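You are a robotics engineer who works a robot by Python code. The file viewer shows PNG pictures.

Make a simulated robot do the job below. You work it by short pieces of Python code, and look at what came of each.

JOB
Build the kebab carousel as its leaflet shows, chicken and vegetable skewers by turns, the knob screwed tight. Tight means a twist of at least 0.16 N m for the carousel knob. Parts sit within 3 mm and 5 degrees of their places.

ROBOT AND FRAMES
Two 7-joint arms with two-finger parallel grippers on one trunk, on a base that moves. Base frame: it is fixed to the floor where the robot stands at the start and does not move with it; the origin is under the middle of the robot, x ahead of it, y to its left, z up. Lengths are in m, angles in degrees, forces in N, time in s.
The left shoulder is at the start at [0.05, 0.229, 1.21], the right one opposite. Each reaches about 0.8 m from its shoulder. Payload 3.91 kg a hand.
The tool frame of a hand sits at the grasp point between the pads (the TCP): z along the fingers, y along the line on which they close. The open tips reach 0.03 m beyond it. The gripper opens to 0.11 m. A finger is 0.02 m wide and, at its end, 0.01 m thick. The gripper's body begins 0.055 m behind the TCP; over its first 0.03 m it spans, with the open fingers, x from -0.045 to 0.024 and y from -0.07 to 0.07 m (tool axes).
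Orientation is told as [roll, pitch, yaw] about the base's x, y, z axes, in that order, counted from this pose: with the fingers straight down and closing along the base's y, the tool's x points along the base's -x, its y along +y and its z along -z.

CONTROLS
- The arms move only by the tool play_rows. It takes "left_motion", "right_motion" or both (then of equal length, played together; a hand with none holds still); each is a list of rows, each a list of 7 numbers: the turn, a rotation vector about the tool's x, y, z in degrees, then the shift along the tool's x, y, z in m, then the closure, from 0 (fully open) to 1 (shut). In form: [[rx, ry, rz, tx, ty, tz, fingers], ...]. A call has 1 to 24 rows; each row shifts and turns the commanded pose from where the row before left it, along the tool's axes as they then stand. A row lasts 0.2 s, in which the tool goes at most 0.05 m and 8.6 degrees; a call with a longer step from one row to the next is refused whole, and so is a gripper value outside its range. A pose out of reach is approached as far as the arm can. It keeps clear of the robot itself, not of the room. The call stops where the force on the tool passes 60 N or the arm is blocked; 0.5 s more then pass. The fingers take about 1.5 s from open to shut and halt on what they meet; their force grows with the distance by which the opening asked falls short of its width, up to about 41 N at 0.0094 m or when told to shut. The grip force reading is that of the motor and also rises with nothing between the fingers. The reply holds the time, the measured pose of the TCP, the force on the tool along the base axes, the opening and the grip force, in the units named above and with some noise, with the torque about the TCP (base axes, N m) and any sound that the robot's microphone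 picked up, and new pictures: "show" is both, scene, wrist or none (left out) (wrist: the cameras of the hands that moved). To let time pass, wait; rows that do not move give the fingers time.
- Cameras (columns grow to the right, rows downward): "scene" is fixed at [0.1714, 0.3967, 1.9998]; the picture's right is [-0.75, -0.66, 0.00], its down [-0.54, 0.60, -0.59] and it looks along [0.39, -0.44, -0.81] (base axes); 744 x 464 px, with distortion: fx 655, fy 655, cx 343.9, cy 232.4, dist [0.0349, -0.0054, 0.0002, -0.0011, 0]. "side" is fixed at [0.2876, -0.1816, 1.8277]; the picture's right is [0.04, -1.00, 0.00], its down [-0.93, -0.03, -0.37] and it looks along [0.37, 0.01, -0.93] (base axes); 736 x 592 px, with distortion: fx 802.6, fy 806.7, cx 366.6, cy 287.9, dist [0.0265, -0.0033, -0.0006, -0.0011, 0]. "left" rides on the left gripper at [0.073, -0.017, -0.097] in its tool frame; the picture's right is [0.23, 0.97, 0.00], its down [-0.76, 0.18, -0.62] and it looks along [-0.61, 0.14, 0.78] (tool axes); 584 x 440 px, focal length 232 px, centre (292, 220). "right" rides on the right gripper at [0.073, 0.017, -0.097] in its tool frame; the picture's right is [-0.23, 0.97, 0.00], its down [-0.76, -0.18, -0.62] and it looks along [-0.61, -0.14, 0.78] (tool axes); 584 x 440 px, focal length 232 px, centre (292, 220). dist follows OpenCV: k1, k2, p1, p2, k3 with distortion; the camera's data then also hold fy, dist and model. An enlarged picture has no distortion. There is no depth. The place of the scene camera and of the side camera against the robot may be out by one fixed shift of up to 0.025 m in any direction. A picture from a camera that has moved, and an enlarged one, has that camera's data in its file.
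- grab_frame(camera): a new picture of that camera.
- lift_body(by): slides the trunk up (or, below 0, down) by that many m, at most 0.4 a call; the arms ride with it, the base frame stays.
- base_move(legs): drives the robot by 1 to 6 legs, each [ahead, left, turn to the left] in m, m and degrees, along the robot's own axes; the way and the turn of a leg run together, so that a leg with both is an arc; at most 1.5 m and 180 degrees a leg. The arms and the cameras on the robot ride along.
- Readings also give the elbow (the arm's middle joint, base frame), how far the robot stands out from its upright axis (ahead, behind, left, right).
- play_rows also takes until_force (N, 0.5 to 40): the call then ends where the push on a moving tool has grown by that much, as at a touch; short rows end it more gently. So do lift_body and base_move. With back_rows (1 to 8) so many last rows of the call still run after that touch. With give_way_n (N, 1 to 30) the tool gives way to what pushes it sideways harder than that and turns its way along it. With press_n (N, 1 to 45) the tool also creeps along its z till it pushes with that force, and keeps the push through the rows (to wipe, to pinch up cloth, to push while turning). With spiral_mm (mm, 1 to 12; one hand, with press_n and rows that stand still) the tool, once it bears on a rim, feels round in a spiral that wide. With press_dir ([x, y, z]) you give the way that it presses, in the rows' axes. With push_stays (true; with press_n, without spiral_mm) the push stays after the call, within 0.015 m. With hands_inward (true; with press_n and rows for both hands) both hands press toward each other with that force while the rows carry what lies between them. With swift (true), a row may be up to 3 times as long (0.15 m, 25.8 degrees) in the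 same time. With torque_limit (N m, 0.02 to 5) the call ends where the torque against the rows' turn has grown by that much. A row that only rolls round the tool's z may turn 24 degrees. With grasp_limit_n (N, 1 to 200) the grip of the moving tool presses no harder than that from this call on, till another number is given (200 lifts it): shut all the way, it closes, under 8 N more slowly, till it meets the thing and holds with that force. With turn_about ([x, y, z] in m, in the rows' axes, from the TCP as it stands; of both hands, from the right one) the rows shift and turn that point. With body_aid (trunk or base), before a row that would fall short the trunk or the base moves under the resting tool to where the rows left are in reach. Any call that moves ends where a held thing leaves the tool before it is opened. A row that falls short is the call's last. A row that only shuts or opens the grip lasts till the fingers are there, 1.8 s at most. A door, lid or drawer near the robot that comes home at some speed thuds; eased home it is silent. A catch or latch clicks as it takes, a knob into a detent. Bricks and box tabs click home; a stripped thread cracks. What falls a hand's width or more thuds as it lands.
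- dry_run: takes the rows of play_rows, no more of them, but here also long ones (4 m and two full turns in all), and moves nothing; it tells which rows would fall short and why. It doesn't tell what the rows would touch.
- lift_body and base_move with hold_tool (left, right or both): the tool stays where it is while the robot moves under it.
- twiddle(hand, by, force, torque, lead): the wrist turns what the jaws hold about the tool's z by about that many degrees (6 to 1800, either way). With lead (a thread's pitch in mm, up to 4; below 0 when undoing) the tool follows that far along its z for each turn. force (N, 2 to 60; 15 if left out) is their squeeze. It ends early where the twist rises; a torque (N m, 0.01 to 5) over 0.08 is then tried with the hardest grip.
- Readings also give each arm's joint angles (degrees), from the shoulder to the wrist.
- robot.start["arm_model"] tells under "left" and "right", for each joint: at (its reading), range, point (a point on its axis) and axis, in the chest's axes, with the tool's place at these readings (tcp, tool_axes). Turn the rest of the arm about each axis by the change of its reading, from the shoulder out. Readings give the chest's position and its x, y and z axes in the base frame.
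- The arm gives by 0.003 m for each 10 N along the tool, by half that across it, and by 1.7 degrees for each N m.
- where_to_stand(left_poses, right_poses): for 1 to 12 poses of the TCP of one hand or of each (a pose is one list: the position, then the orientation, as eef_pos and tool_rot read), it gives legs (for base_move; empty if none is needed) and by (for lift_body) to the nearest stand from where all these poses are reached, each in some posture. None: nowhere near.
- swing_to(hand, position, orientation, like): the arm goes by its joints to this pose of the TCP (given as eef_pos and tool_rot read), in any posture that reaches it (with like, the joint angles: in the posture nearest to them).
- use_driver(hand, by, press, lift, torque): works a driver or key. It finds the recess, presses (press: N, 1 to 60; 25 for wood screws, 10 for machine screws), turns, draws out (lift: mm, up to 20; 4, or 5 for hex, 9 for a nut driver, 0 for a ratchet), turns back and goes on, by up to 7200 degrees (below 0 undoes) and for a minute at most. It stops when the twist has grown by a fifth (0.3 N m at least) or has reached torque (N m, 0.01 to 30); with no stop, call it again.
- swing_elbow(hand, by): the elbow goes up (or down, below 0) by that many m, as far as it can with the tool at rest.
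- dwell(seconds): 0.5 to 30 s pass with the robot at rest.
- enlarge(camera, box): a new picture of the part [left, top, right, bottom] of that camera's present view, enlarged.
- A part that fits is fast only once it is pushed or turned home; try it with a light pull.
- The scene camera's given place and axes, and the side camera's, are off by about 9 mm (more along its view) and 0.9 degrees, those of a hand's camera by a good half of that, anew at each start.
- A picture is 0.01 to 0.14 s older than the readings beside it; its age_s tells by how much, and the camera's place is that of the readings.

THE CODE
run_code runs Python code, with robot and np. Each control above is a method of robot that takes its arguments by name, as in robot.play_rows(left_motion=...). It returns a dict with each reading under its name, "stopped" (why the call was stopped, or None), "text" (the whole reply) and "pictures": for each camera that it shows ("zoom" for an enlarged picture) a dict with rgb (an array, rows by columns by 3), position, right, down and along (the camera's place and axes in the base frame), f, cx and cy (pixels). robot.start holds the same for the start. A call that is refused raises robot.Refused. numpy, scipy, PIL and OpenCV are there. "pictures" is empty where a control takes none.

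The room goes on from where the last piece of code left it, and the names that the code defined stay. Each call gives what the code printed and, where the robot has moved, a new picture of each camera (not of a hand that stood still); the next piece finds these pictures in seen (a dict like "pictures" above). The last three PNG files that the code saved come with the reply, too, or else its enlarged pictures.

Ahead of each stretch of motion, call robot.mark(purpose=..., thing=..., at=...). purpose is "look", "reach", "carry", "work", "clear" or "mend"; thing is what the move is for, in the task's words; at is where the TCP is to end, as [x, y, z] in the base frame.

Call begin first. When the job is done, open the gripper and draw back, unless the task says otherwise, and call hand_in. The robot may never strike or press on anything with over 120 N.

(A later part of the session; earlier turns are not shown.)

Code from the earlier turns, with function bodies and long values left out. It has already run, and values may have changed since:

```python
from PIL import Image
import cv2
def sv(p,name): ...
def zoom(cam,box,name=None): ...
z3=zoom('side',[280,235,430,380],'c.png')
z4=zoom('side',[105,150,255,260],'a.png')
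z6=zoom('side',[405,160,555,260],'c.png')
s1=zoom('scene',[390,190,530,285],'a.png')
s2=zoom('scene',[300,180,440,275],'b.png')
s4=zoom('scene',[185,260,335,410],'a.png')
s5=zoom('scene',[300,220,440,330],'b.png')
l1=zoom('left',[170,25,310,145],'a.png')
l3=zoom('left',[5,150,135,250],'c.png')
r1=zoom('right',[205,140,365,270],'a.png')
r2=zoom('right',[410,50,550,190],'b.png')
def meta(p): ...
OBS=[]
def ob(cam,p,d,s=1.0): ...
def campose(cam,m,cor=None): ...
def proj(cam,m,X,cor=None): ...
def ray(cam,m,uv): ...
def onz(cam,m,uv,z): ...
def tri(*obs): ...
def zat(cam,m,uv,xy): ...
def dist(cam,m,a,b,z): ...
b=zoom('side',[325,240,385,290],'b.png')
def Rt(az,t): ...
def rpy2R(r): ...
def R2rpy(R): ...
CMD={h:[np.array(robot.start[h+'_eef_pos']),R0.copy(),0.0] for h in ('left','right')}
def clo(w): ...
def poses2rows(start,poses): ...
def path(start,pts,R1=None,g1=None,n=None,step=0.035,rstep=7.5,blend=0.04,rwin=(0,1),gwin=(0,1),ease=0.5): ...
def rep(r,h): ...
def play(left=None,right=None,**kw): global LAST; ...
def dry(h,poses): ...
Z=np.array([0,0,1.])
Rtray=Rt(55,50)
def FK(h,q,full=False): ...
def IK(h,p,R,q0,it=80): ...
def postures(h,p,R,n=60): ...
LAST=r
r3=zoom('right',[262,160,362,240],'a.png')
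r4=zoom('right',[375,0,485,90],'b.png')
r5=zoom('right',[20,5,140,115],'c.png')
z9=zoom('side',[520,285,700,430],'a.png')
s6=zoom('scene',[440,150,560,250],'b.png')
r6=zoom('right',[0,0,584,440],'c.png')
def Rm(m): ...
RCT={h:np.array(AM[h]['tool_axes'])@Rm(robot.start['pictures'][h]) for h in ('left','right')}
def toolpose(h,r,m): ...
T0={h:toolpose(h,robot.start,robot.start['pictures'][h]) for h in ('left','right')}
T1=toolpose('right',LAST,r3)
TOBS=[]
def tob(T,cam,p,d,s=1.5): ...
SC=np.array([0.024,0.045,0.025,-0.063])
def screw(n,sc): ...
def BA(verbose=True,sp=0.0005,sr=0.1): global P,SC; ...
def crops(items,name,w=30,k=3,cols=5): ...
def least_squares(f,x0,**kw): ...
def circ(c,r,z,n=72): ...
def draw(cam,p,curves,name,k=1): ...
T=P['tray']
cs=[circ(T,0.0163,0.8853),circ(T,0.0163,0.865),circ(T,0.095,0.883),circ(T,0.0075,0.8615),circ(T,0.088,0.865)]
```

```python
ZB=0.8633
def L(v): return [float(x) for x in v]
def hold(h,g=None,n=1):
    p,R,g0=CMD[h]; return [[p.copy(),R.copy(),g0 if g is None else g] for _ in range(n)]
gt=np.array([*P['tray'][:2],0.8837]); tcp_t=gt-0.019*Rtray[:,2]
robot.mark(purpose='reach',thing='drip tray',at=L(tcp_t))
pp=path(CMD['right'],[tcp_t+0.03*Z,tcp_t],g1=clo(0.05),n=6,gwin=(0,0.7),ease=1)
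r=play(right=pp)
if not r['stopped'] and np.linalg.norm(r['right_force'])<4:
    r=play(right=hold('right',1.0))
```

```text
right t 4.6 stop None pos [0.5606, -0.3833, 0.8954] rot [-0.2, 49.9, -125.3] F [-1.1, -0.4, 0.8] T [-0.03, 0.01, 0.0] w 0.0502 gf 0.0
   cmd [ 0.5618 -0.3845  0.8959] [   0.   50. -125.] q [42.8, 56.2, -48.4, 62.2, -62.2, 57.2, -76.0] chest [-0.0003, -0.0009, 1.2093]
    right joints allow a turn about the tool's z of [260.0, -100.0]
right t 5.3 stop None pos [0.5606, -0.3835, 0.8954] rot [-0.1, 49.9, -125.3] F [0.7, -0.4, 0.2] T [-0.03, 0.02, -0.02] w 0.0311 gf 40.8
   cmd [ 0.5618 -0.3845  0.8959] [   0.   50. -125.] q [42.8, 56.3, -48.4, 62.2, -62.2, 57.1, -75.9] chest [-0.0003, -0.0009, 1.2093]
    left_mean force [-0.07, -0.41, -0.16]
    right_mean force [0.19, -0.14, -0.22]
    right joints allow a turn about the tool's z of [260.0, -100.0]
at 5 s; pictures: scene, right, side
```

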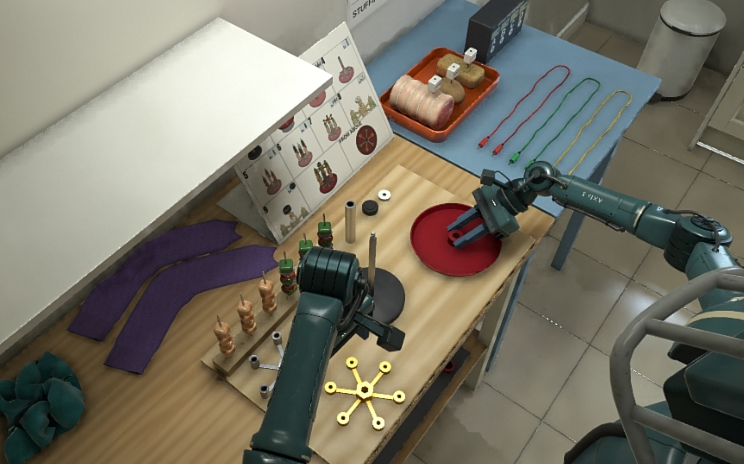

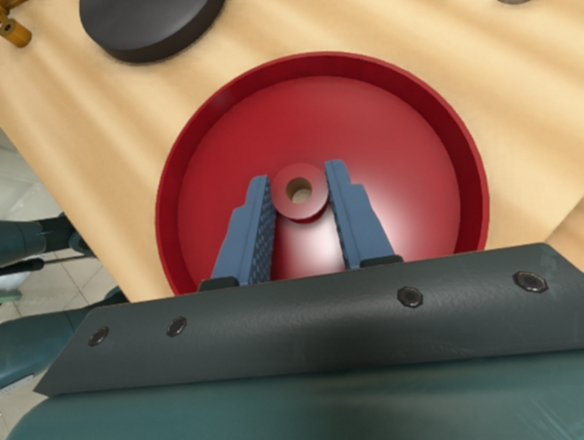

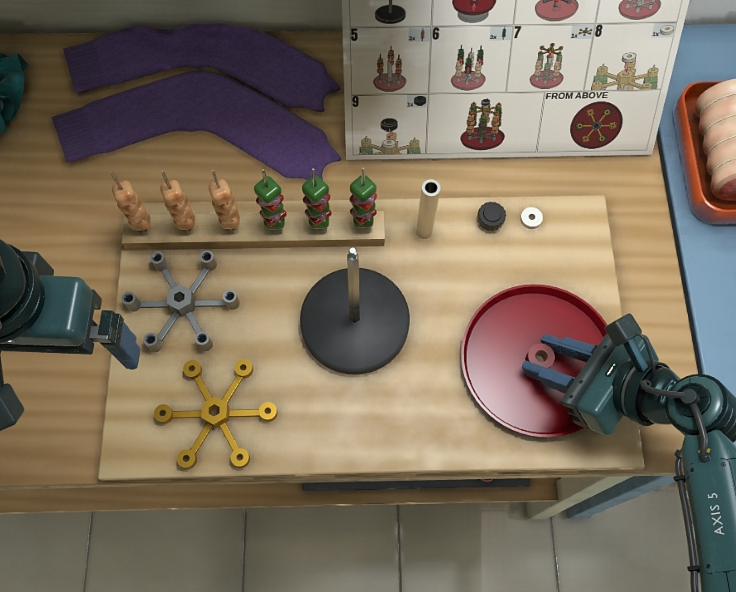

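```python
r7=zoom('right',[250,150,350,230]); z10=zoom('side',[500,300,660,430])
T2=toolpose('right',LAST,r7)
def goto(h,pts,R1=None,g1=None,**kw):
    # path whose waypoints are meant for the measured TCP
    off=CMD[h][0]-np.array(LAST[h+'_eef_pos'])
    return path(CMD[h],[np.array(p)+off for p in pts],R1,g1,**kw)
hubt=T2[0]-P['tray']   # TCP relative to the hub's top
tgt=P['tip']+(0.022+0.008)*Z+hubt
robot.mark(purpose='carry',thing='drip tray',at=L([tgt[0],tgt[1],0.907]))
p0=np.array(LAST['right_eef_pos'])
pp=goto('right',[p0+0.05*Z,[p0[0]+0.01,p0[1]+0.06,tgt[2]+0.015],tgt+0.012*Z,tgt],blend=0.06,step=0.04,ease=0.9)
print(len(pp)); r=play(right=pp)
r8=zoom('right',[250,150,350,230],'b.png'); z11=zoom('side',[300,170,480,320],'c.png'); sv(r7,'a.png')
T3=toolpose('right',LAST,r8)
print(proj('right',r7,P['tray']),proj('right',r8,P['tip']))
```

```text
15
right t 7.3 stop stopped in row 9 (right hand): the held thing left the tool; the commanded pose is now the measured one pos [0.5723, -0.322, 1.1154] rot [-0.1, 49.8, -125.2] F [-1.0, -0.3, -0.6] T [-0.02, 0.01, 0.0] w 0.0 gf 31.9
   cmd [ 0.5723 -0.322   1.1154] [  -0.1   49.8 -125.2] q [65.4, 60.8, -48.4, 81.6, -72.8, 68.9, -41.8] chest [-0.0004, -0.0005, 1.2092]
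    right joints allow a turn about the tool's z of [220.0, -130.0]
    heard thud
    stopped in row 9 (right hand) the held thing left the tool; the commanded pose is now the measured one
[299.1798 218.9769] [-293.0977 -584.3663]
at 7 s; pictures: scene, right, side, b.png, c.png, a.png
```

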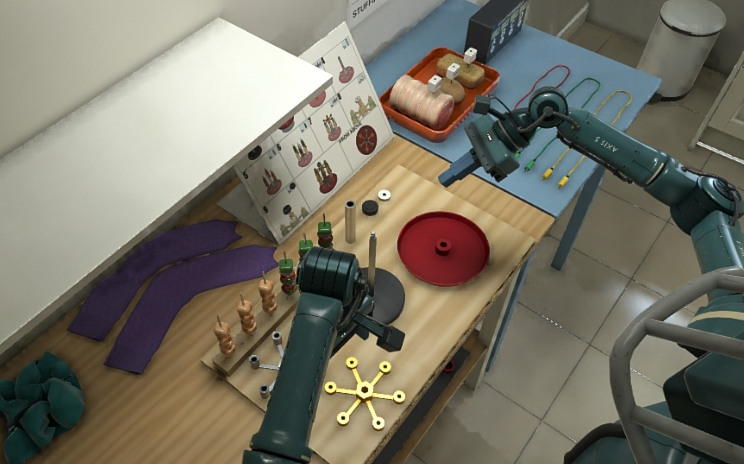

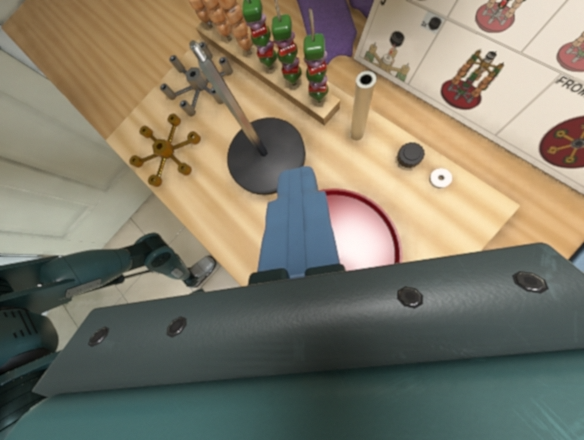

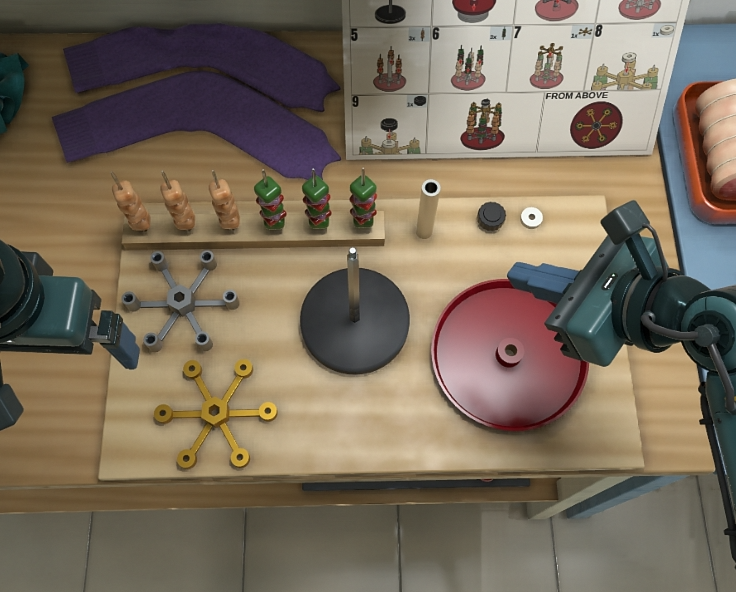

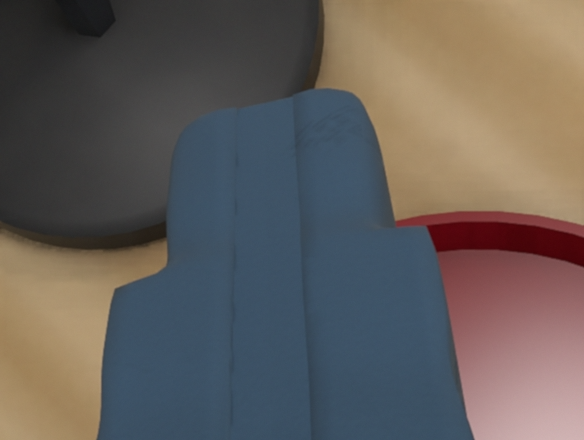

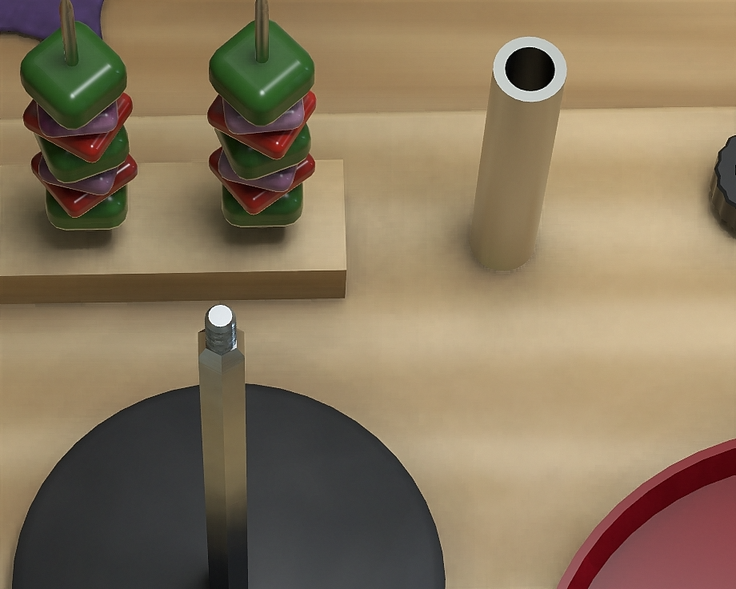

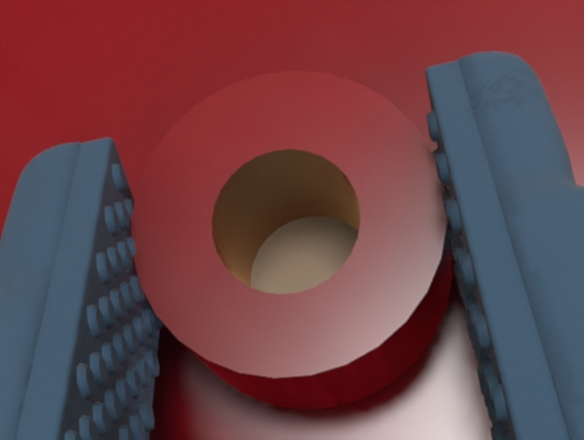

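```python
print(r['text'][:400])
def intool(T,X): return T[1].T@(X-T[0])
print('tip +x corner (+y finger)',intool(T1,tri(('side',z9,(268,63)),('scene',s6,(162,189)),('right',r6,(399,146.5)))))
print('tip -x corner (+y finger)',intool(T1,tri(('side',z9,(294,108)),('scene',s6,(184,206)),('right',r6,(398,177)))))
hb=onz('right',r7,(286.5,222),0.8853); print('hub top',hb,intool(T2,hb))
sv(z10,'a.png')
s7=zoom('scene',[380,195,510,295],'b.png'); z12=zoom('side',[420,260,600,440],'c.png')
```

```text
t: 7.3
left_eef_pos: [0.4772, 0.103, 1.1627]
left_tool_rot: [0.0, 0.0, 0.0]
left_force: [1.1, 0.9, 0.4]
left_ft_torque: [0.01, -0.03, 0.02]
left_grip_width: 0.1101
left_finger_force: 0.0
left_joint angles: [105.3, 27.3, -85.3, 87.9, -76.6, 102.0, -117.4]
left_elbow: [0.3246, 0.3537, 1.2849]
right_eef_pos: [0.5723, -0.322, 1.1154]
right_tool_rot: [-0.1, 49.8, -125.2]
right_force: [-1.0, -0.3, -0.6]
tip +x corner (+y finger) [0.0097 0.0557 0.0271]
tip -x corner (+y finger) [-0.0093  0.0557  0.0269]
hub top [ 0.569  -0.3718  0.8853] [0.0015 0.0002 0.0175]
at 7 s; pictures: a.png, b.png, c.png
```

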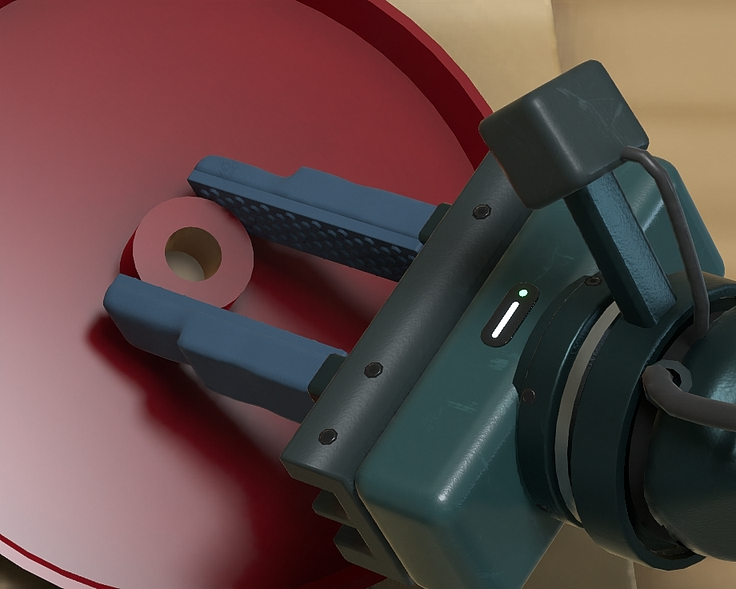

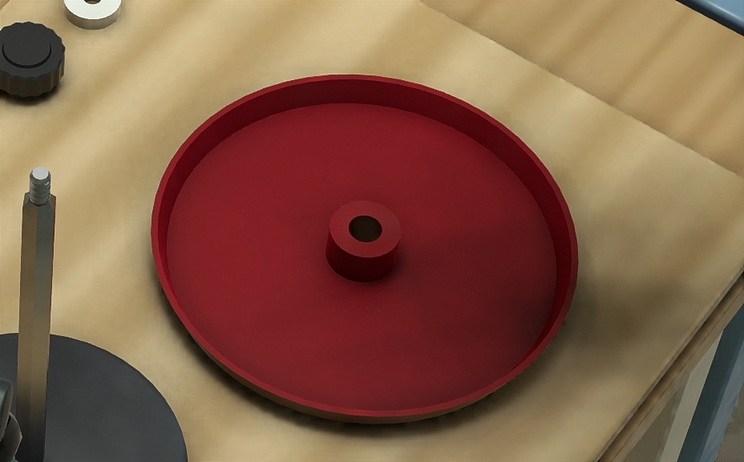

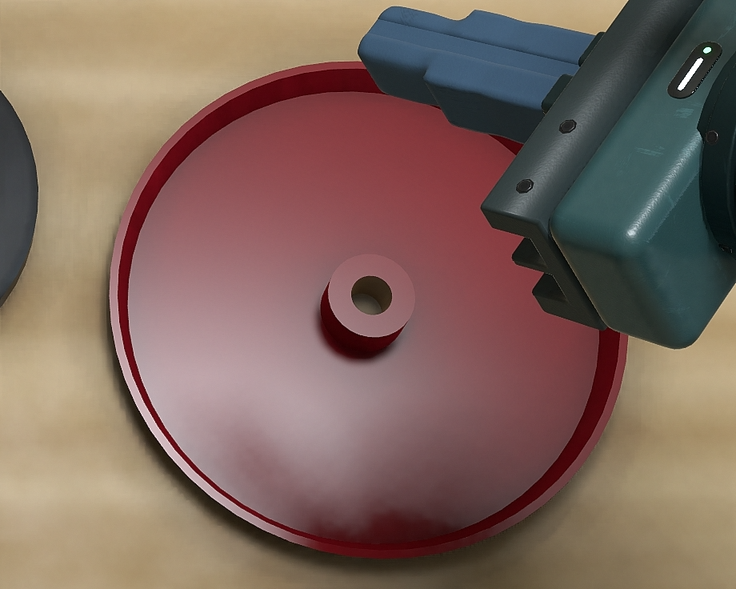

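```python
r9=zoom('right',[150,25,260,125],'a.png'); r10=zoom('right',[335,60,465,200],'b.png'); r11=zoom('right',[115,105,215,195],'c.png')
for p,ns in ((r9,['tip','cA','cB','cC','cD','cE','cF','cH']),(r10,['tube','knob','wash']),(r11,['gA','gB','gC','gD','gE','gF','gH'])):
    print({n:tuple(proj('right',p,P[n]).round(1).tolist()) for n in ns})
tr=tri(('side',z12,(371.5,295)),('scene',s7,(365.5,228.5))); print(tr,tr-P['tray'])
print([proj('side',z12,T3[0]+T3[1]@screw(n,SC)) for n in ('S1','S2')],[proj('side',z10,T2[0]+T2[1]@screw(n,SC)) for n in ('S1','S2','S3')])
print('cam in tool',intool(T2,r7['position']),intool(T3,r9['position']),R2rpy(T2[1]),R2rpy(T3[1]))
```

```text
{'tip': (241.9, 82.5), 'cA': (282.2, 91.3), 'cB': (374.6, 158.5), 'cC': (336.5, 290.9), 'cD': (202.3, 349.5), 'cE': (115.5, 275.0), 'cF': (155.3, 149.9), 'cH': (240.9, 215.8)}
{'tube': (189.0, 63.0), 'knob': (334.4, 291.8), 'wash': (425.6, 371.3)}
{'gA': (331.7, 65.8), 'gB': (429.5, 153.9), 'gC': (383.2, 309.0), 'gD': (236.4, 367.2), 'gE': (145.4, 271.1), 'gF': (193.7, 124.5), 'gH': (269.1, 203.4)}
[ 0.5753 -0.3356  0.8853] [0.0052 0.0369 0.    ]
[array([530.6467, 187.3715]), array([573.491 , 127.4588])] [array([325.704 , 438.8688]), array([371.4093, 372.0944]), array([479.4312, 214.2774])]
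cam in tool [ 0.0729  0.0177 -0.0984] [ 0.074   0.0163 -0.096 ] [   0.0329   49.9845 -125.1426] [  -0.2018   49.7555 -125.2833]
at 7 s; pictures: a.png, b.png, c.png
```

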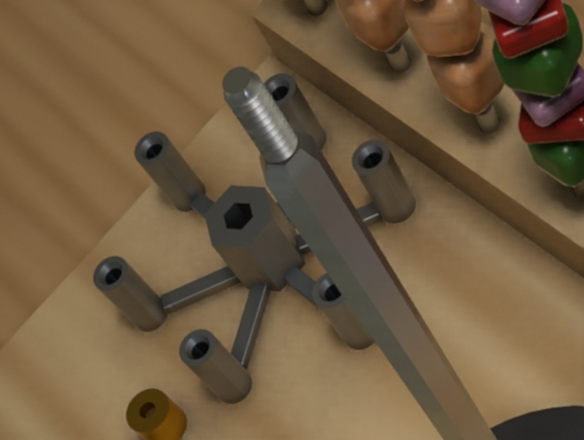

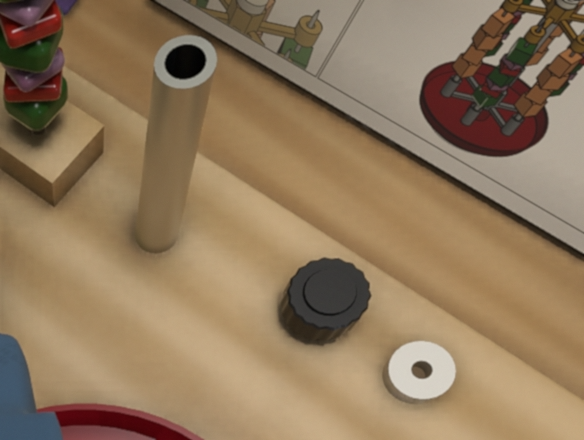

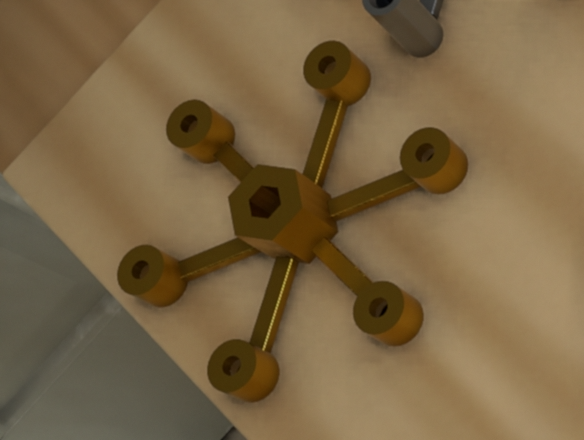

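```python
ob('right',r9,dict(tip=(237,80),cB=(370.5,157),cD=(197.5,348),cE=(111,273.5),cF=(151.5,149),cH=(236.5,215)))
ob('right',r10,dict(tube=(185.5,61.5),knob=(330.5,290),wash=(422,369.5)))
ob('right',r11,dict(gA=(327,65),gB=(425,153),gC=(378,307),gD=(231.5,365.5),gE=(140.5,270),gF=(189,123.5),gH=(264.5,202)))
CT={'right':np.array([0.0732,0.0172,-0.097]),'left':np.array([0.0732,-0.0172,-0.097])}
def toolpose(h,r,m):
    R=Rm(m)@RCT[h].T
    return (np.array(r[h+'_eef_pos'])+m['position']-R@CT[h])/2,R
for i,o in enumerate(TOBS):
    for T,m,h in ((T1,r3,'right'),(T0['right'],r1,'right'),(T0['left'],l1,'left')):
        if o[5] is T:
            pc=m['position']-T[1]@CT[h]
            TOBS[i]=o[:4]+((o[4],(pc,T[1])) if o[1] in('left','right') else (3,((T[0]+pc)/2,T[1])))
T2=((T2[0]+r7['position']-T2[1]@CT['right'])/2,T2[1]); T3=toolpose('right',LAST,r9)
tob(T2,'side',z10,dict(S1=(327.5,437),S2=(373.5,370),S3=(481.5,212)),3)
tob(T3,'side',z12,dict(S1=(525,186),S2=(567.5,126)),3)
BA(sp=0.0007,sr=0.12)
tr=tri(('side',z12,(371.5,295)),('scene',s7,(365.5,228.5))); print(tr)
fw=np.array([np.cos(np.radians(55)),np.sin(np.radians(55)),0])
tcp_t=tr-0.0175*Rtray[:,2]-0.0015*Rtray[:,0]-0.003*Z+0.002*fw
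robot.mark(purpose='mend',thing='drip tray',at=L(tcp_t))
pp=path(CMD['right'],[tcp_t+0.04*Z,tcp_t],g1=clo(0.05),n=9,gwin=(0,0.6),ease=1)
r=play(right=pp)
if not r['stopped'] and np.linalg.norm(r['right_force'])<5:
    r=play(right=hold('right',1.0,3))
    a0=zoom('right',[250,150,350,230],'a.png')
    up=path(CMD['right'],[CMD['right'][0]+0.01*Z],n=3)
    r=play(right=up+[up[-1]]*5)
    a1=zoom('right',[250,150,350,230],'b.png')
```

```text
side [-13.8367   8.511    9.4756] [-0.1711  0.1411 -0.327 ]
scene [-9.1488  7.0899 17.8387] [ 1.4124 -0.5759  0.0604]
left [-0.3359 -0.8754 -3.5426] [-0.3     0.2827 -0.5991]
right [-3.479   1.7916  8.3231] [-0.0284 -0.3411  0.257 ]
screws [ 0.0238  0.0458  0.0251 -0.0658]
views [[-0.18   -0.3237 -0.0785  0.0566 -0.0763  0.0391]
 [ 0.2468  0.7954 -0.1308 -0.0595  0.0356 -0.0719]
 [-0.3641 -0.0711  0.1717 -0.0436 -0.0411 -0.0604]
 [ 0.3469  0.4643 -0.0295 -0.0224  0.0713  0.0386]]
rms 0.4124405369197234
cA [0.6779 0.1071 0.8876] [0.9 0.7 1.2]
cB [0.6816 0.0454 0.8876] [0.8 0.6 1.2]
cC [0.6301 0.0111 0.8876] [0.7 0.6 1.2]
cD [0.5744 0.0387 0.8876] [0.7 0.6 1.2]
cE [0.5707 0.1006 0.8876] [0.8 0.7 1.2]
cF [0.622  0.1349 0.8876] [0.8 0.7 1.2]
cH [0.6259 0.0729 0.8888] [0.8 0.7 1.2]
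gA [0.5403 0.0497 0.8743] [0.7 0.6 1.1]
gB [ 0.544  -0.0121  0.8743] [0.6 0.5 1.1]
gC [ 0.4923 -0.0462  0.8743] [0.6 0.5 1.1]
gD [ 0.4367 -0.0185  0.8744] [0.6 0.5 1.1]
gE [0.4331 0.0433 0.8743] [0.7 0.6 1.1]
gF [0.4848 0.0776 0.8743] [0.7 0.6 1.1]
gH [0.4885 0.0153 0.8827] [0.6 0.5 1.1]
k1 [0.7186 0.1298 1.027 ] [0.9 0.7 1.2]
k2 [0.722 0.074 1.027] [0.9 0.7 1.2]
k3 [0.7253 0.0181 1.027 ] [0.8 0.6 1.2]
knob [ 0.7591 -0.3161  0.8845] [0.8 0.7 1.3]
tip [ 0.6114 -0.1441  1.0803] [0.5 0.4 1.1]
tray [ 0.5702 -0.3724  0.8844] [0.5 0.6 1.3]
tube [ 0.7404 -0.2294  0.9803] [0.6 0.6 1.2]
v1 [ 0.729  -0.0377  1.027 ] [0.8 0.6 1.2]
v2 [ 0.7323 -0.0937  1.027 ] [0.7 0.5 1.2]
v3 [ 0.7356 -0.1495  1.0271] [0.7 0.5 1.2]
wash [ 0.7631 -0.37    0.8704] [0.8 0.7 1.3]
[ 0.5754 -0.3354  0.8843]
right t 9.5 stop None pos [0.5672, -0.3457, 0.8915] rot [0.0, 50.0, -124.9] F [-0.2, 0.0, 1.6] T [0.01, -0.05, 0.0] w 0.0497 gf 0.1
   cmd [ 0.5683 -0.3456  0.8914] [  -0.1   49.8 -125.2] q [42.0, 54.0, -48.3, 66.7, -66.8, 53.4, -70.3] chest [-0.0006, -0.0008, 1.2093]
    right joints allow a turn about the tool's z of [250.0, -100.0]
right t 10.6 stop None pos [0.5669, -0.3457, 0.8916] rot [-0.1, 49.8, -125.0] F [2.3, -0.5, 2.6] T [0.02, 0.03, 0.02] w 0.0301 gf 41.6
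   cmd [ 0.5683 -0.3456  0.8914] [  -0.1   49.8 -125.2] q [42.1, 54.1, -48.4, 67.0, -67.1, 53.4, -69.9] chest [-0.0004, -0.0008, 1.2093]
    left_mean force [0.07, 0.14, 0.37]
    right_mean force [0.71, -0.44, 2.43]
    right joints allow a turn about the tool's z of [250.0, -100.0]
right t 12.3 stop None pos [0.5682, -0.3456, 0.9004] rot [-0.2, 49.8, -125.1] F [0.1, -0.5, -2.6] T [-0.02, -0.01, -0.01] w 0.0301 gf 41.0
   cmd [ 0.5683 -0.3456  0.9014] [  -0.1   49.8 -125.2] q [42.8, 54.8, -48.5, 68.0, -67.5, 53.8, -68.5] chest [-0.0001, -0.001, 1.2092]
    left_mean force [-0.15, 0.06, 0.08]
    right_mean force [-0.22, -0.07, -2.53]
    right joints allow a turn about the tool's z of [250.0, -100.0]
at 12 s; pictures: scene, right, side, a.png, b.png
```

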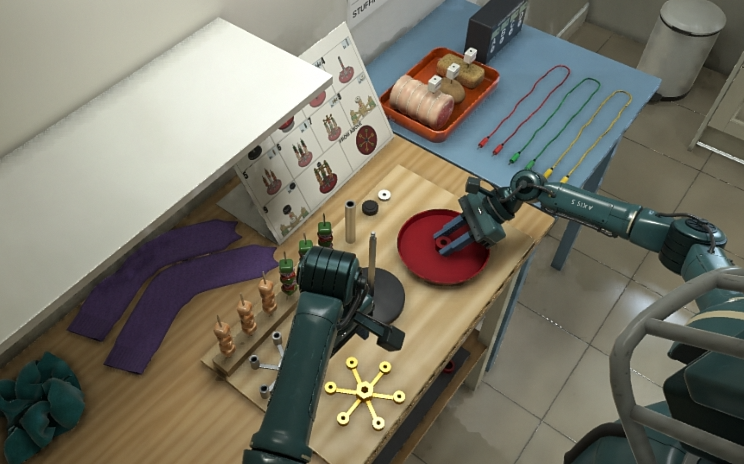

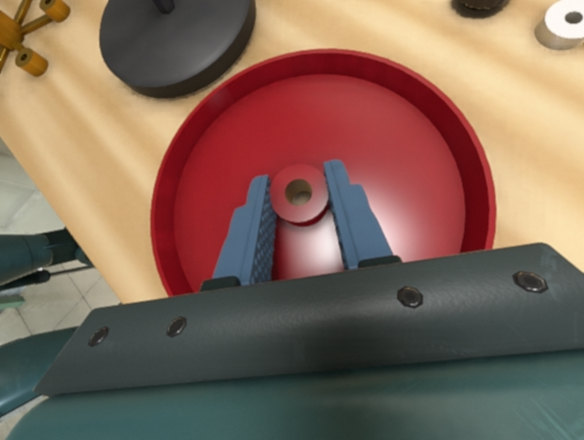

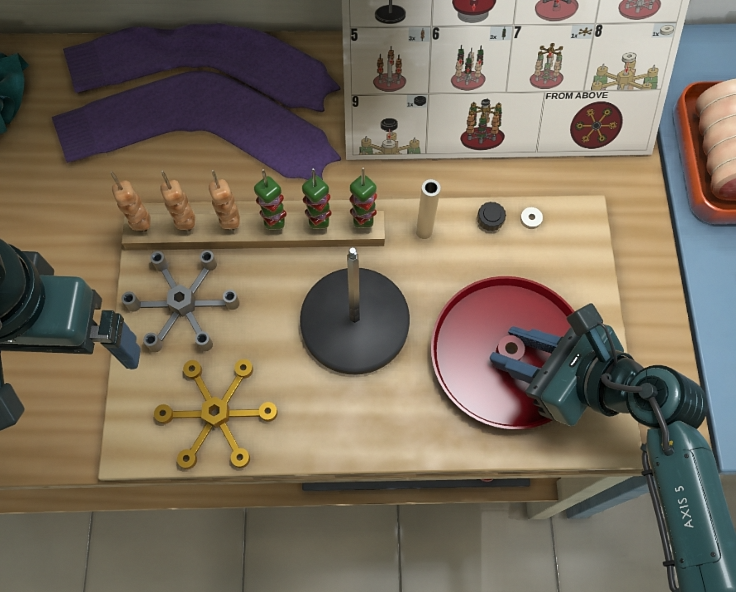

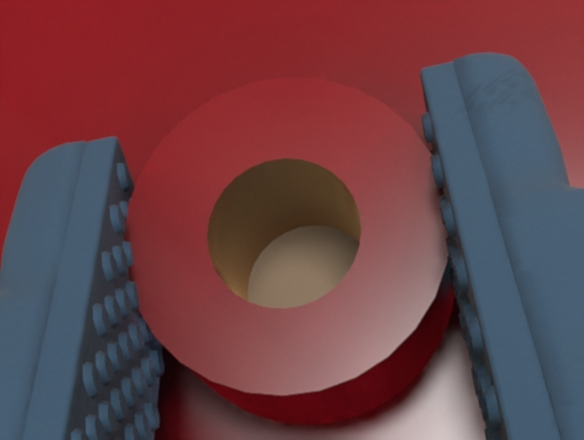

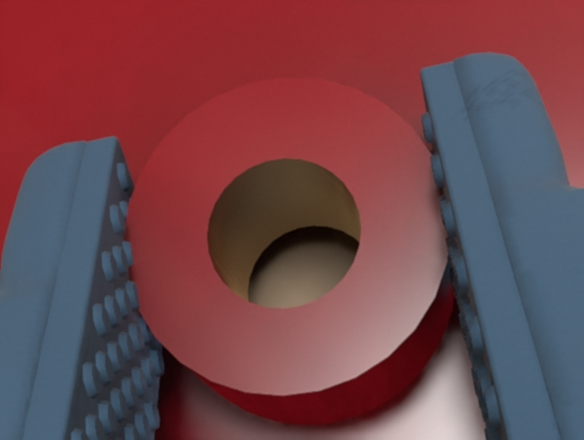

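```python
ZB=0.8623
hubt=tcp_t-tr
tgt=P['tip']+(0.022+0.006)*Z+hubt+0.0007*Z
robot.mark(purpose='carry',thing='drip tray',at=L([tgt[0],tgt[1],0.904]))
p0=CMD['right'][0]
pp=path(CMD['right'],[[p0[0],p0[1]+0.02,tgt[2]+0.018],tgt+0.012*Z,tgt],blend=0.06,step=0.022,ease=0.9)
print(len(pp)); k=len(pp)//2
r=play(right=pp[:k])
a2=zoom('right',[250,150,350,230],'a.png')
def edge(p): 
    g=cv2.GaussianBlur(p['rgb'].astype(np.float32),(0,0),1.5); return (g[...,0]/(g[...,1]+5)>1.45)
df=(edge(a2)^edge(a1))[140:330,190:380].mean(); print('change',df)
if not r['stopped'] and df<0.06:
    r=play(right=pp[k:])
    r8=zoom('right',[250,150,350,230],'b.png'); z11=zoom('side',[300,170,480,320],'c.png'); s8=zoom('scene',[320,165,450,275],'a.png')
    print(proj('right',r8,P['tip']))
```

```text
26
right t 15.3 stop None pos [0.5688, -0.3251, 1.0983] rot [-0.2, 49.7, -125.1] F [0.0, 0.2, -2.3] T [-0.02, 0.0, 0.01] w 0.0301 gf 40.8
   cmd [ 0.5689 -0.3257  1.0975] [  -0.1   49.8 -125.2] q [61.8, 61.4, -46.9, 82.4, -73.0, 67.6, -43.3] chest [-0.0002, -0.0009, 1.2092]
    right joints allow a turn about the tool's z of [220.0, -130.0]
change 0.23077562326869805
at 15 s; pictures: scene, right, side, a.png
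```

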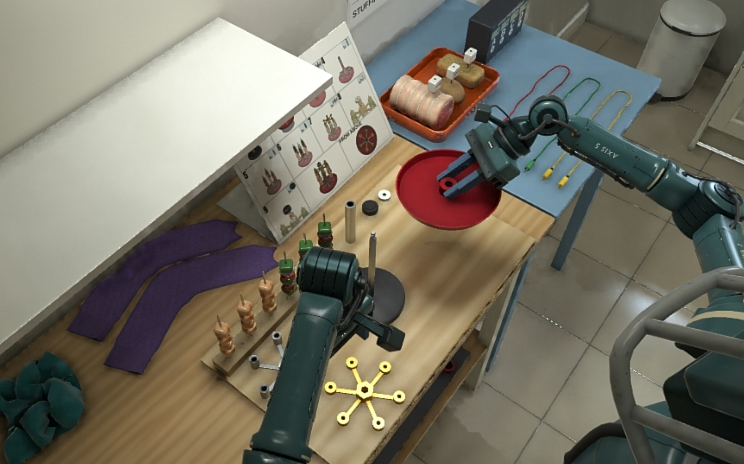

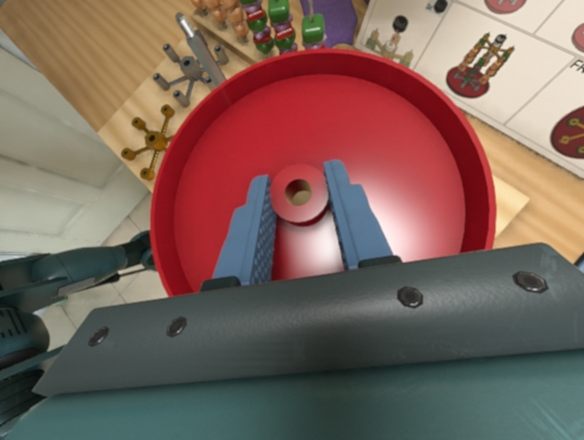

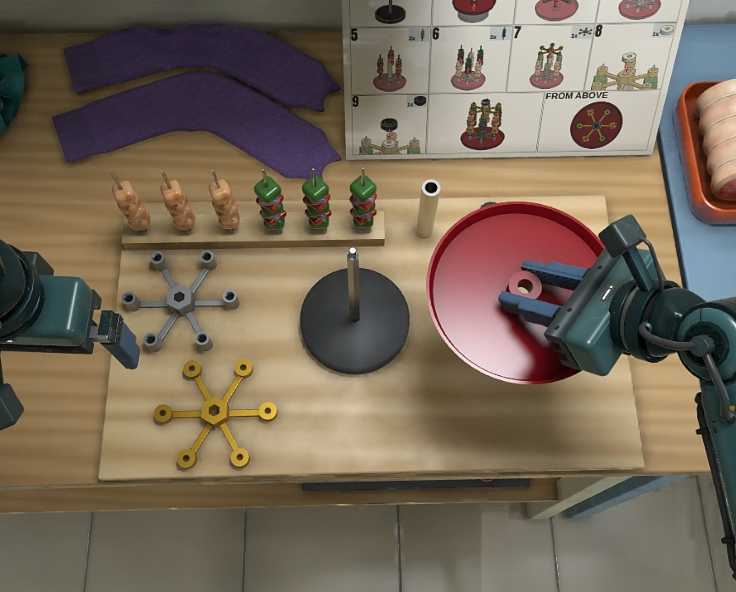

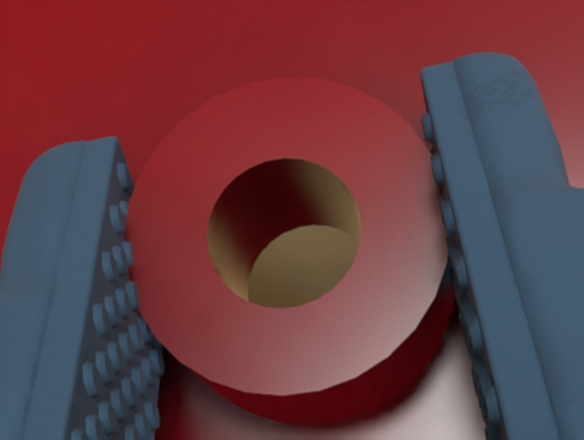

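```python
r=play(right=pp[k:])
r8=zoom('right',[250,150,350,230],'b.png'); z11=zoom('side',[300,170,480,320],'c.png'); s8=zoom('scene',[320,165,450,275],'a.png')
hb=CMD['right'][0]-hubt
print(proj('right',r8,P['tip']),proj('side',z11,hb),proj('scene',s8,hb),hb)
```

```text
right t 18.4 stop None pos [0.6043, -0.1532, 1.1167] rot [-0.2, 49.8, -125.1] F [-0.3, 0.0, -2.4] T [0.03, 0.02, 0.01] w 0.0301 gf 40.6
   cmd [ 0.6043 -0.1543  1.1161] [  -0.1   49.8 -125.2] q [72.1, 42.7, -56.9, 85.8, -89.5, 61.8, -19.7] chest [0.0007, -0.0005, 1.2087]
    right joints allow a turn about the tool's z of [190.0, -150.0]
[330.8456 315.3728] [218.9949 267.3585] [324.2066 240.4401] [ 0.6114 -0.1441  1.109 ]
at 18 s; pictures: scene, right, side, b.png, c.png, a.png
```

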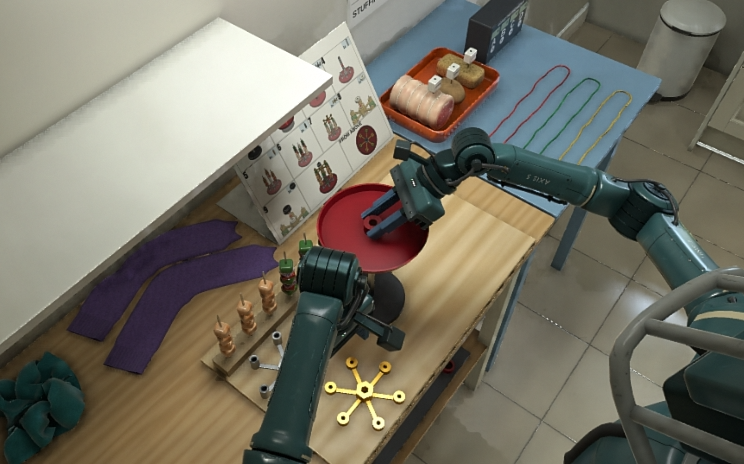

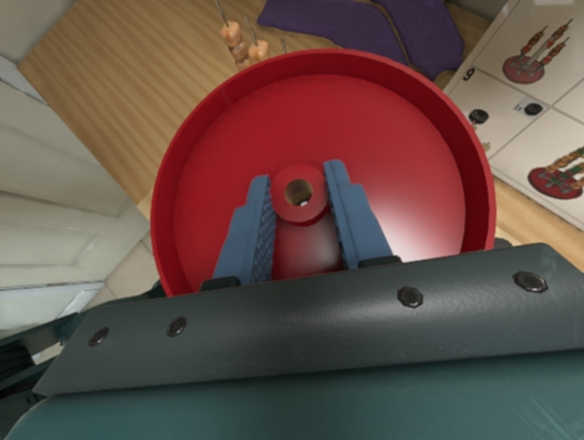

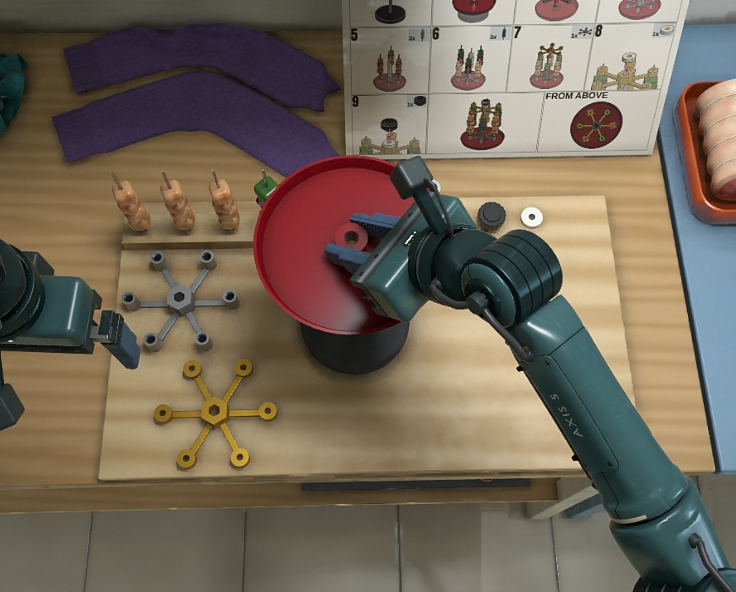

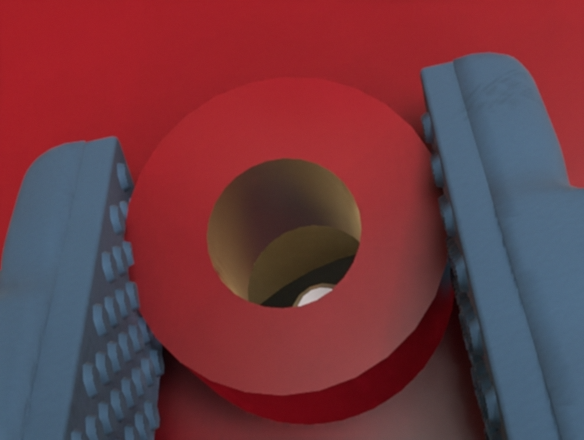

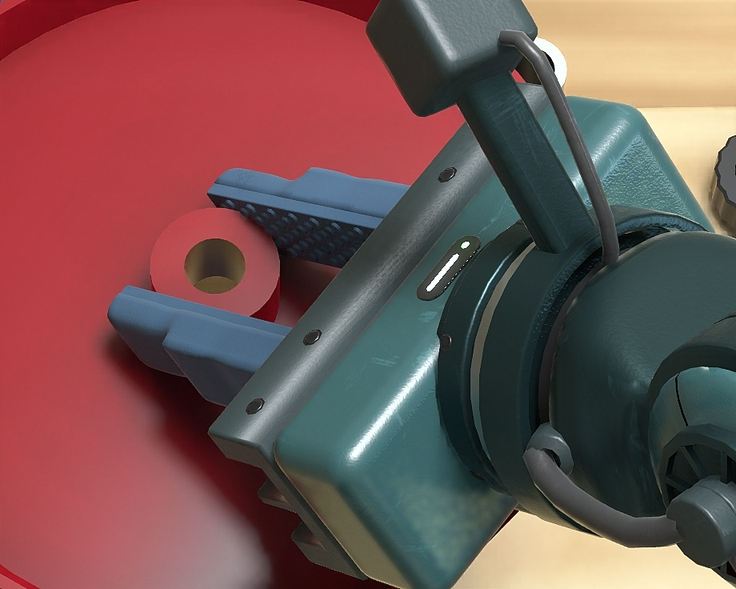

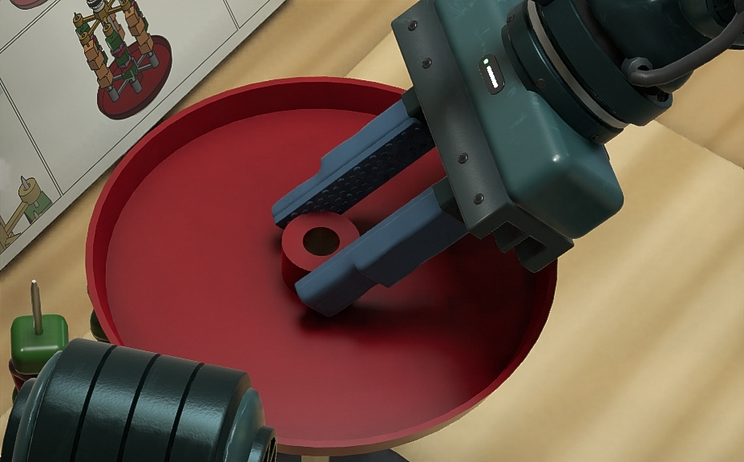

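```python
T4=toolpose('right',LAST,r8)
tob(T4,'side',z11,dict(S1=(254.5,405.5),S2=(311.5,337),S3=(447,174)),3)
tob(T4,'scene',s8,dict(S1=(478.5,198),S2=(463,158),S3=(427.5,63),S4=(413,25)),3)
hb=tri(('side',z11,(215,266)),('scene',s8,(321.5,241))); e=P['tip']-hb; print(hb,e); e[2]=0
p0=CMD['right'][0]
pp=path(CMD['right'],[p0+e-0.006*Z,p0+e-0.05*Z],n=10,blend=0.003,ease=0)
r=play(right=pp,until_force=5)
if not r['stopped'] and np.linalg.norm(r['right_force'][:2])<3:
    p0=CMD['right'][0]
    r=play(right=path(CMD['right'],[p0-0.08*Z+[0,0.0002,0]],n=8,ease=0.3))
    print(r['text'][-300:])
```

```text
[ 0.6119 -0.1431  1.1091] [-0.0005 -0.001  -0.0287]
right t 20.8 stop None pos [0.6042, -0.1549, 1.0673] rot [-0.2, 49.7, -125.1] F [-0.2, 0.0, -1.9] T [0.0, 0.02, -0.02] w 0.0301 gf 41.5
   cmd [ 0.6038 -0.1553  1.0661] [  -0.1   49.8 -125.2] q [66.6, 43.4, -57.9, 86.2, -90.8, 56.8, -22.4] chest [0.0007, -0.0005, 1.2087]
    right joints allow a turn about the tool's z of [190.0, -150.0]
right t 22.7 stop None pos [0.6039, -0.1533, 0.9861] rot [-0.2, 49.8, -125.1] F [0.0, -1.4, -3.7] T [0.0, 0.03, 0.0] w 0.0301 gf 41.6
   cmd [ 0.6038 -0.1551  0.9861] [  -0.1   49.8 -125.2] q [58.6, 42.1, -59.5, 83.1, -92.2, 49.2, -28.5] chest [0.0008, -0.0005, 1.2087]
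    right joints allow a turn about the tool's z of [200.0, -140.0]
llow a turn about the tool's z of: [200.0, -140.0]
trunk travel left (down, up): [-0.43, 0.073]
robot x, y, heading: [0.0003, -0.0014, 0.2]
stands out: [0.641, 0.295, 0.416, 0.497]
chest position: [0.0008, -0.0005, 1.2087]
chest axes: [[1.0, 0.0, -0.0003], [0.0, 1.0, 0.0002], [0.0003, -0.0002, 1.0]]
at 23 s; pictures: scene, right, side
```

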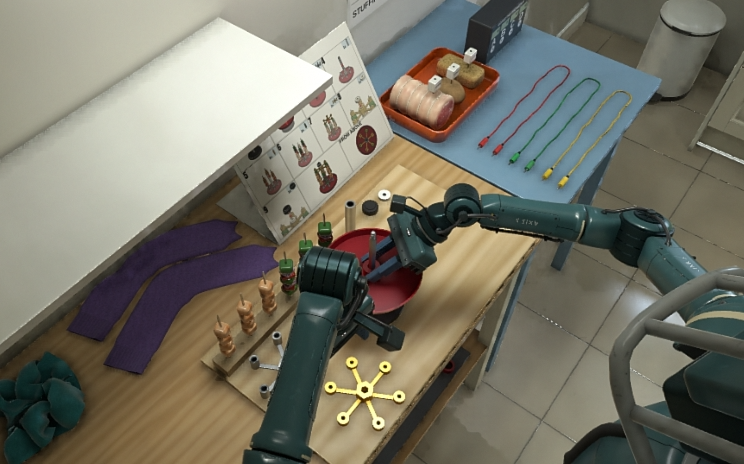

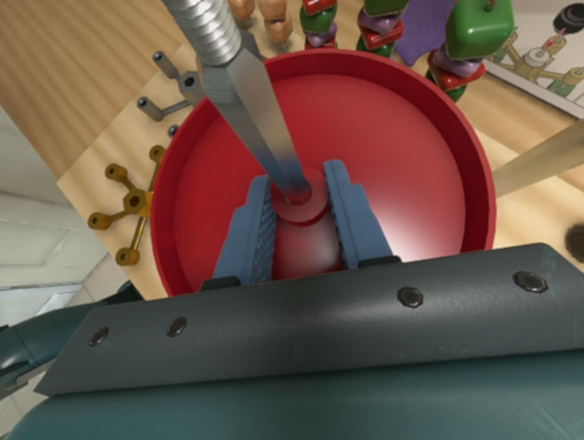

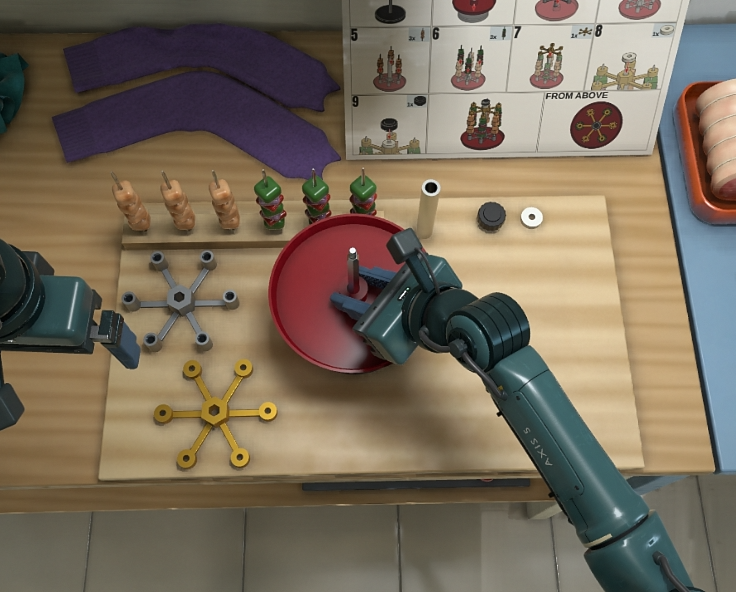

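```python
cl=[np.linalg.norm((onz('side',z11,uv,z)-P['tip'])[:2]) for uv in ((366,33),(413,117),(390,75)) for z in (1.215,1.24)]
print(np.round(cl,3))
if min(cl)>0.014:
    p0=CMD['right'][0]
    r=play(right=path(CMD['right'],[[p0[0],p0[1]-0.0003,0.912]],n=7,ease=0.3))
    if not r['stopped'] and np.linalg.norm(r['right_force'][:2])<4:
        p0=CMD['right'][0]
        r=play(right=path(CMD['right'],[p0-0.014*Z],n=7,ease=0),until_force=5)
```

```text
[0.033 0.033 0.045 0.049 0.038 0.041]
right t 24.5 stop None pos [0.6044, -0.1536, 0.9112] rot [-0.2, 49.8, -125.1] F [-0.8, -0.3, -2.6] T [-0.04, 0.02, 0.0] w 0.0301 gf 41.2
   cmd [ 0.6038 -0.1554  0.912 ] [  -0.1   49.8 -125.2] q [51.9, 39.0, -60.2, 76.6, -91.2, 42.9, -37.0] chest [0.0008, -0.0005, 1.2087]
    right joints allow a turn about the tool's z of [210.0, -130.0]
right t 25.9 stop stopped in row 4 (right hand): the force on the tool changed by as much as was asked; the commanded pose now lies on the row's line, as far along as the tool got pos [0.6049, -0.1532, 0.9107] rot [-0.2, 49.8, -125.1] F [-0.3, -0.4, -0.1] T [0.09, -0.05, 0.04] w 0.03 gf 40.7
   cmd [ 0.6049 -0.1532  0.9107] [  -0.2   49.8 -125.1] q [51.7, 38.9, -60.1, 76.3, -91.0, 42.7, -37.5] chest [0.0004, -0.0004, 1.2086]
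    right joints allow a turn about the tool's z of [210.0, -130.0]
    stopped in row 4 (right hand) the force on the tool changed by as much as was asked; the commanded pose now lies on the row's line, as far along as the tool got
at 26 s; pictures: scene, right, side
```

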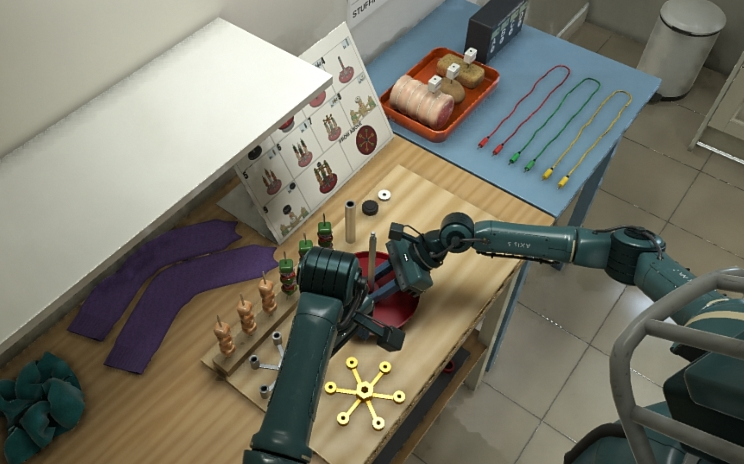

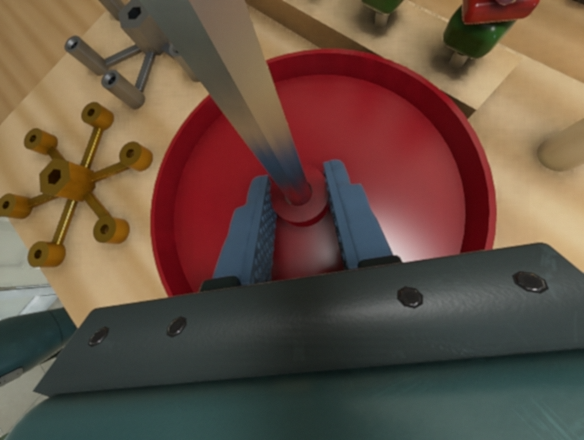

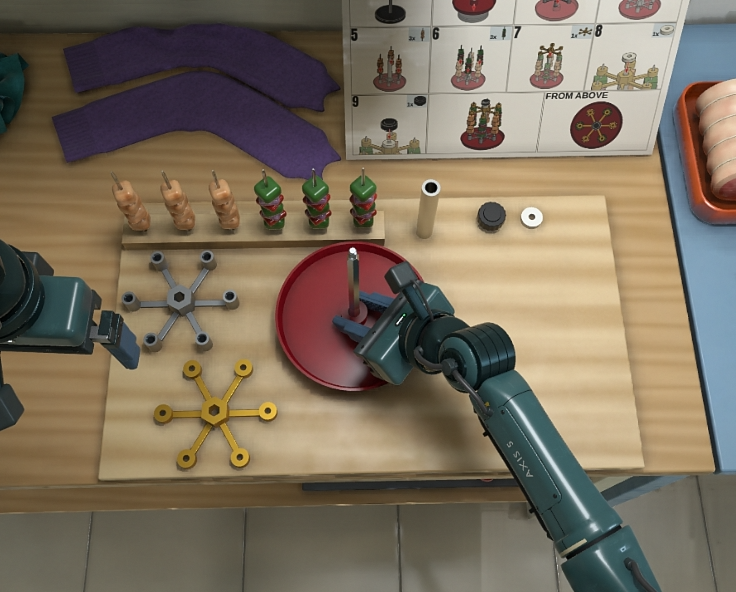

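```python
tip=P['tip']; YAW=np.degrees(np.arctan2(*(P['v3']-P['k1'])[[1,0]]))+90; print('board yaw',YAW)
def u(az): return np.array([np.cos(np.radians(az)),np.sin(np.radians(az)),0])
print('foot vertex',zat('side',z3,(367,356),tip-0.00693*u(YAW)))
def hexc(c,af,z,yaw): return np.array([[c[0],c[1],z]+af/np.sqrt(3)*u(yaw+60*i) for i in range(7)])
cs=[circ(tip,0.068,ZB),circ(tip,0.065,ZB+0.018),hexc(tip,0.012,ZB+0.018,YAW),hexc(tip,0.012,1.055,YAW)]
draw('side',z3,cs,'a.png'); draw('scene',s5,cs,'b.png')
draw('side',b,[hexc(tip,0.012,1.0555,YAW),hexc(tip,0.008,1.0635,YAW)],'c.png')
```

```text
board yaw 3.483145158919882
foot vertex [ 0.6045 -0.1447  0.8788]
at 26 s; pictures: a.png, b.png, c.png
```

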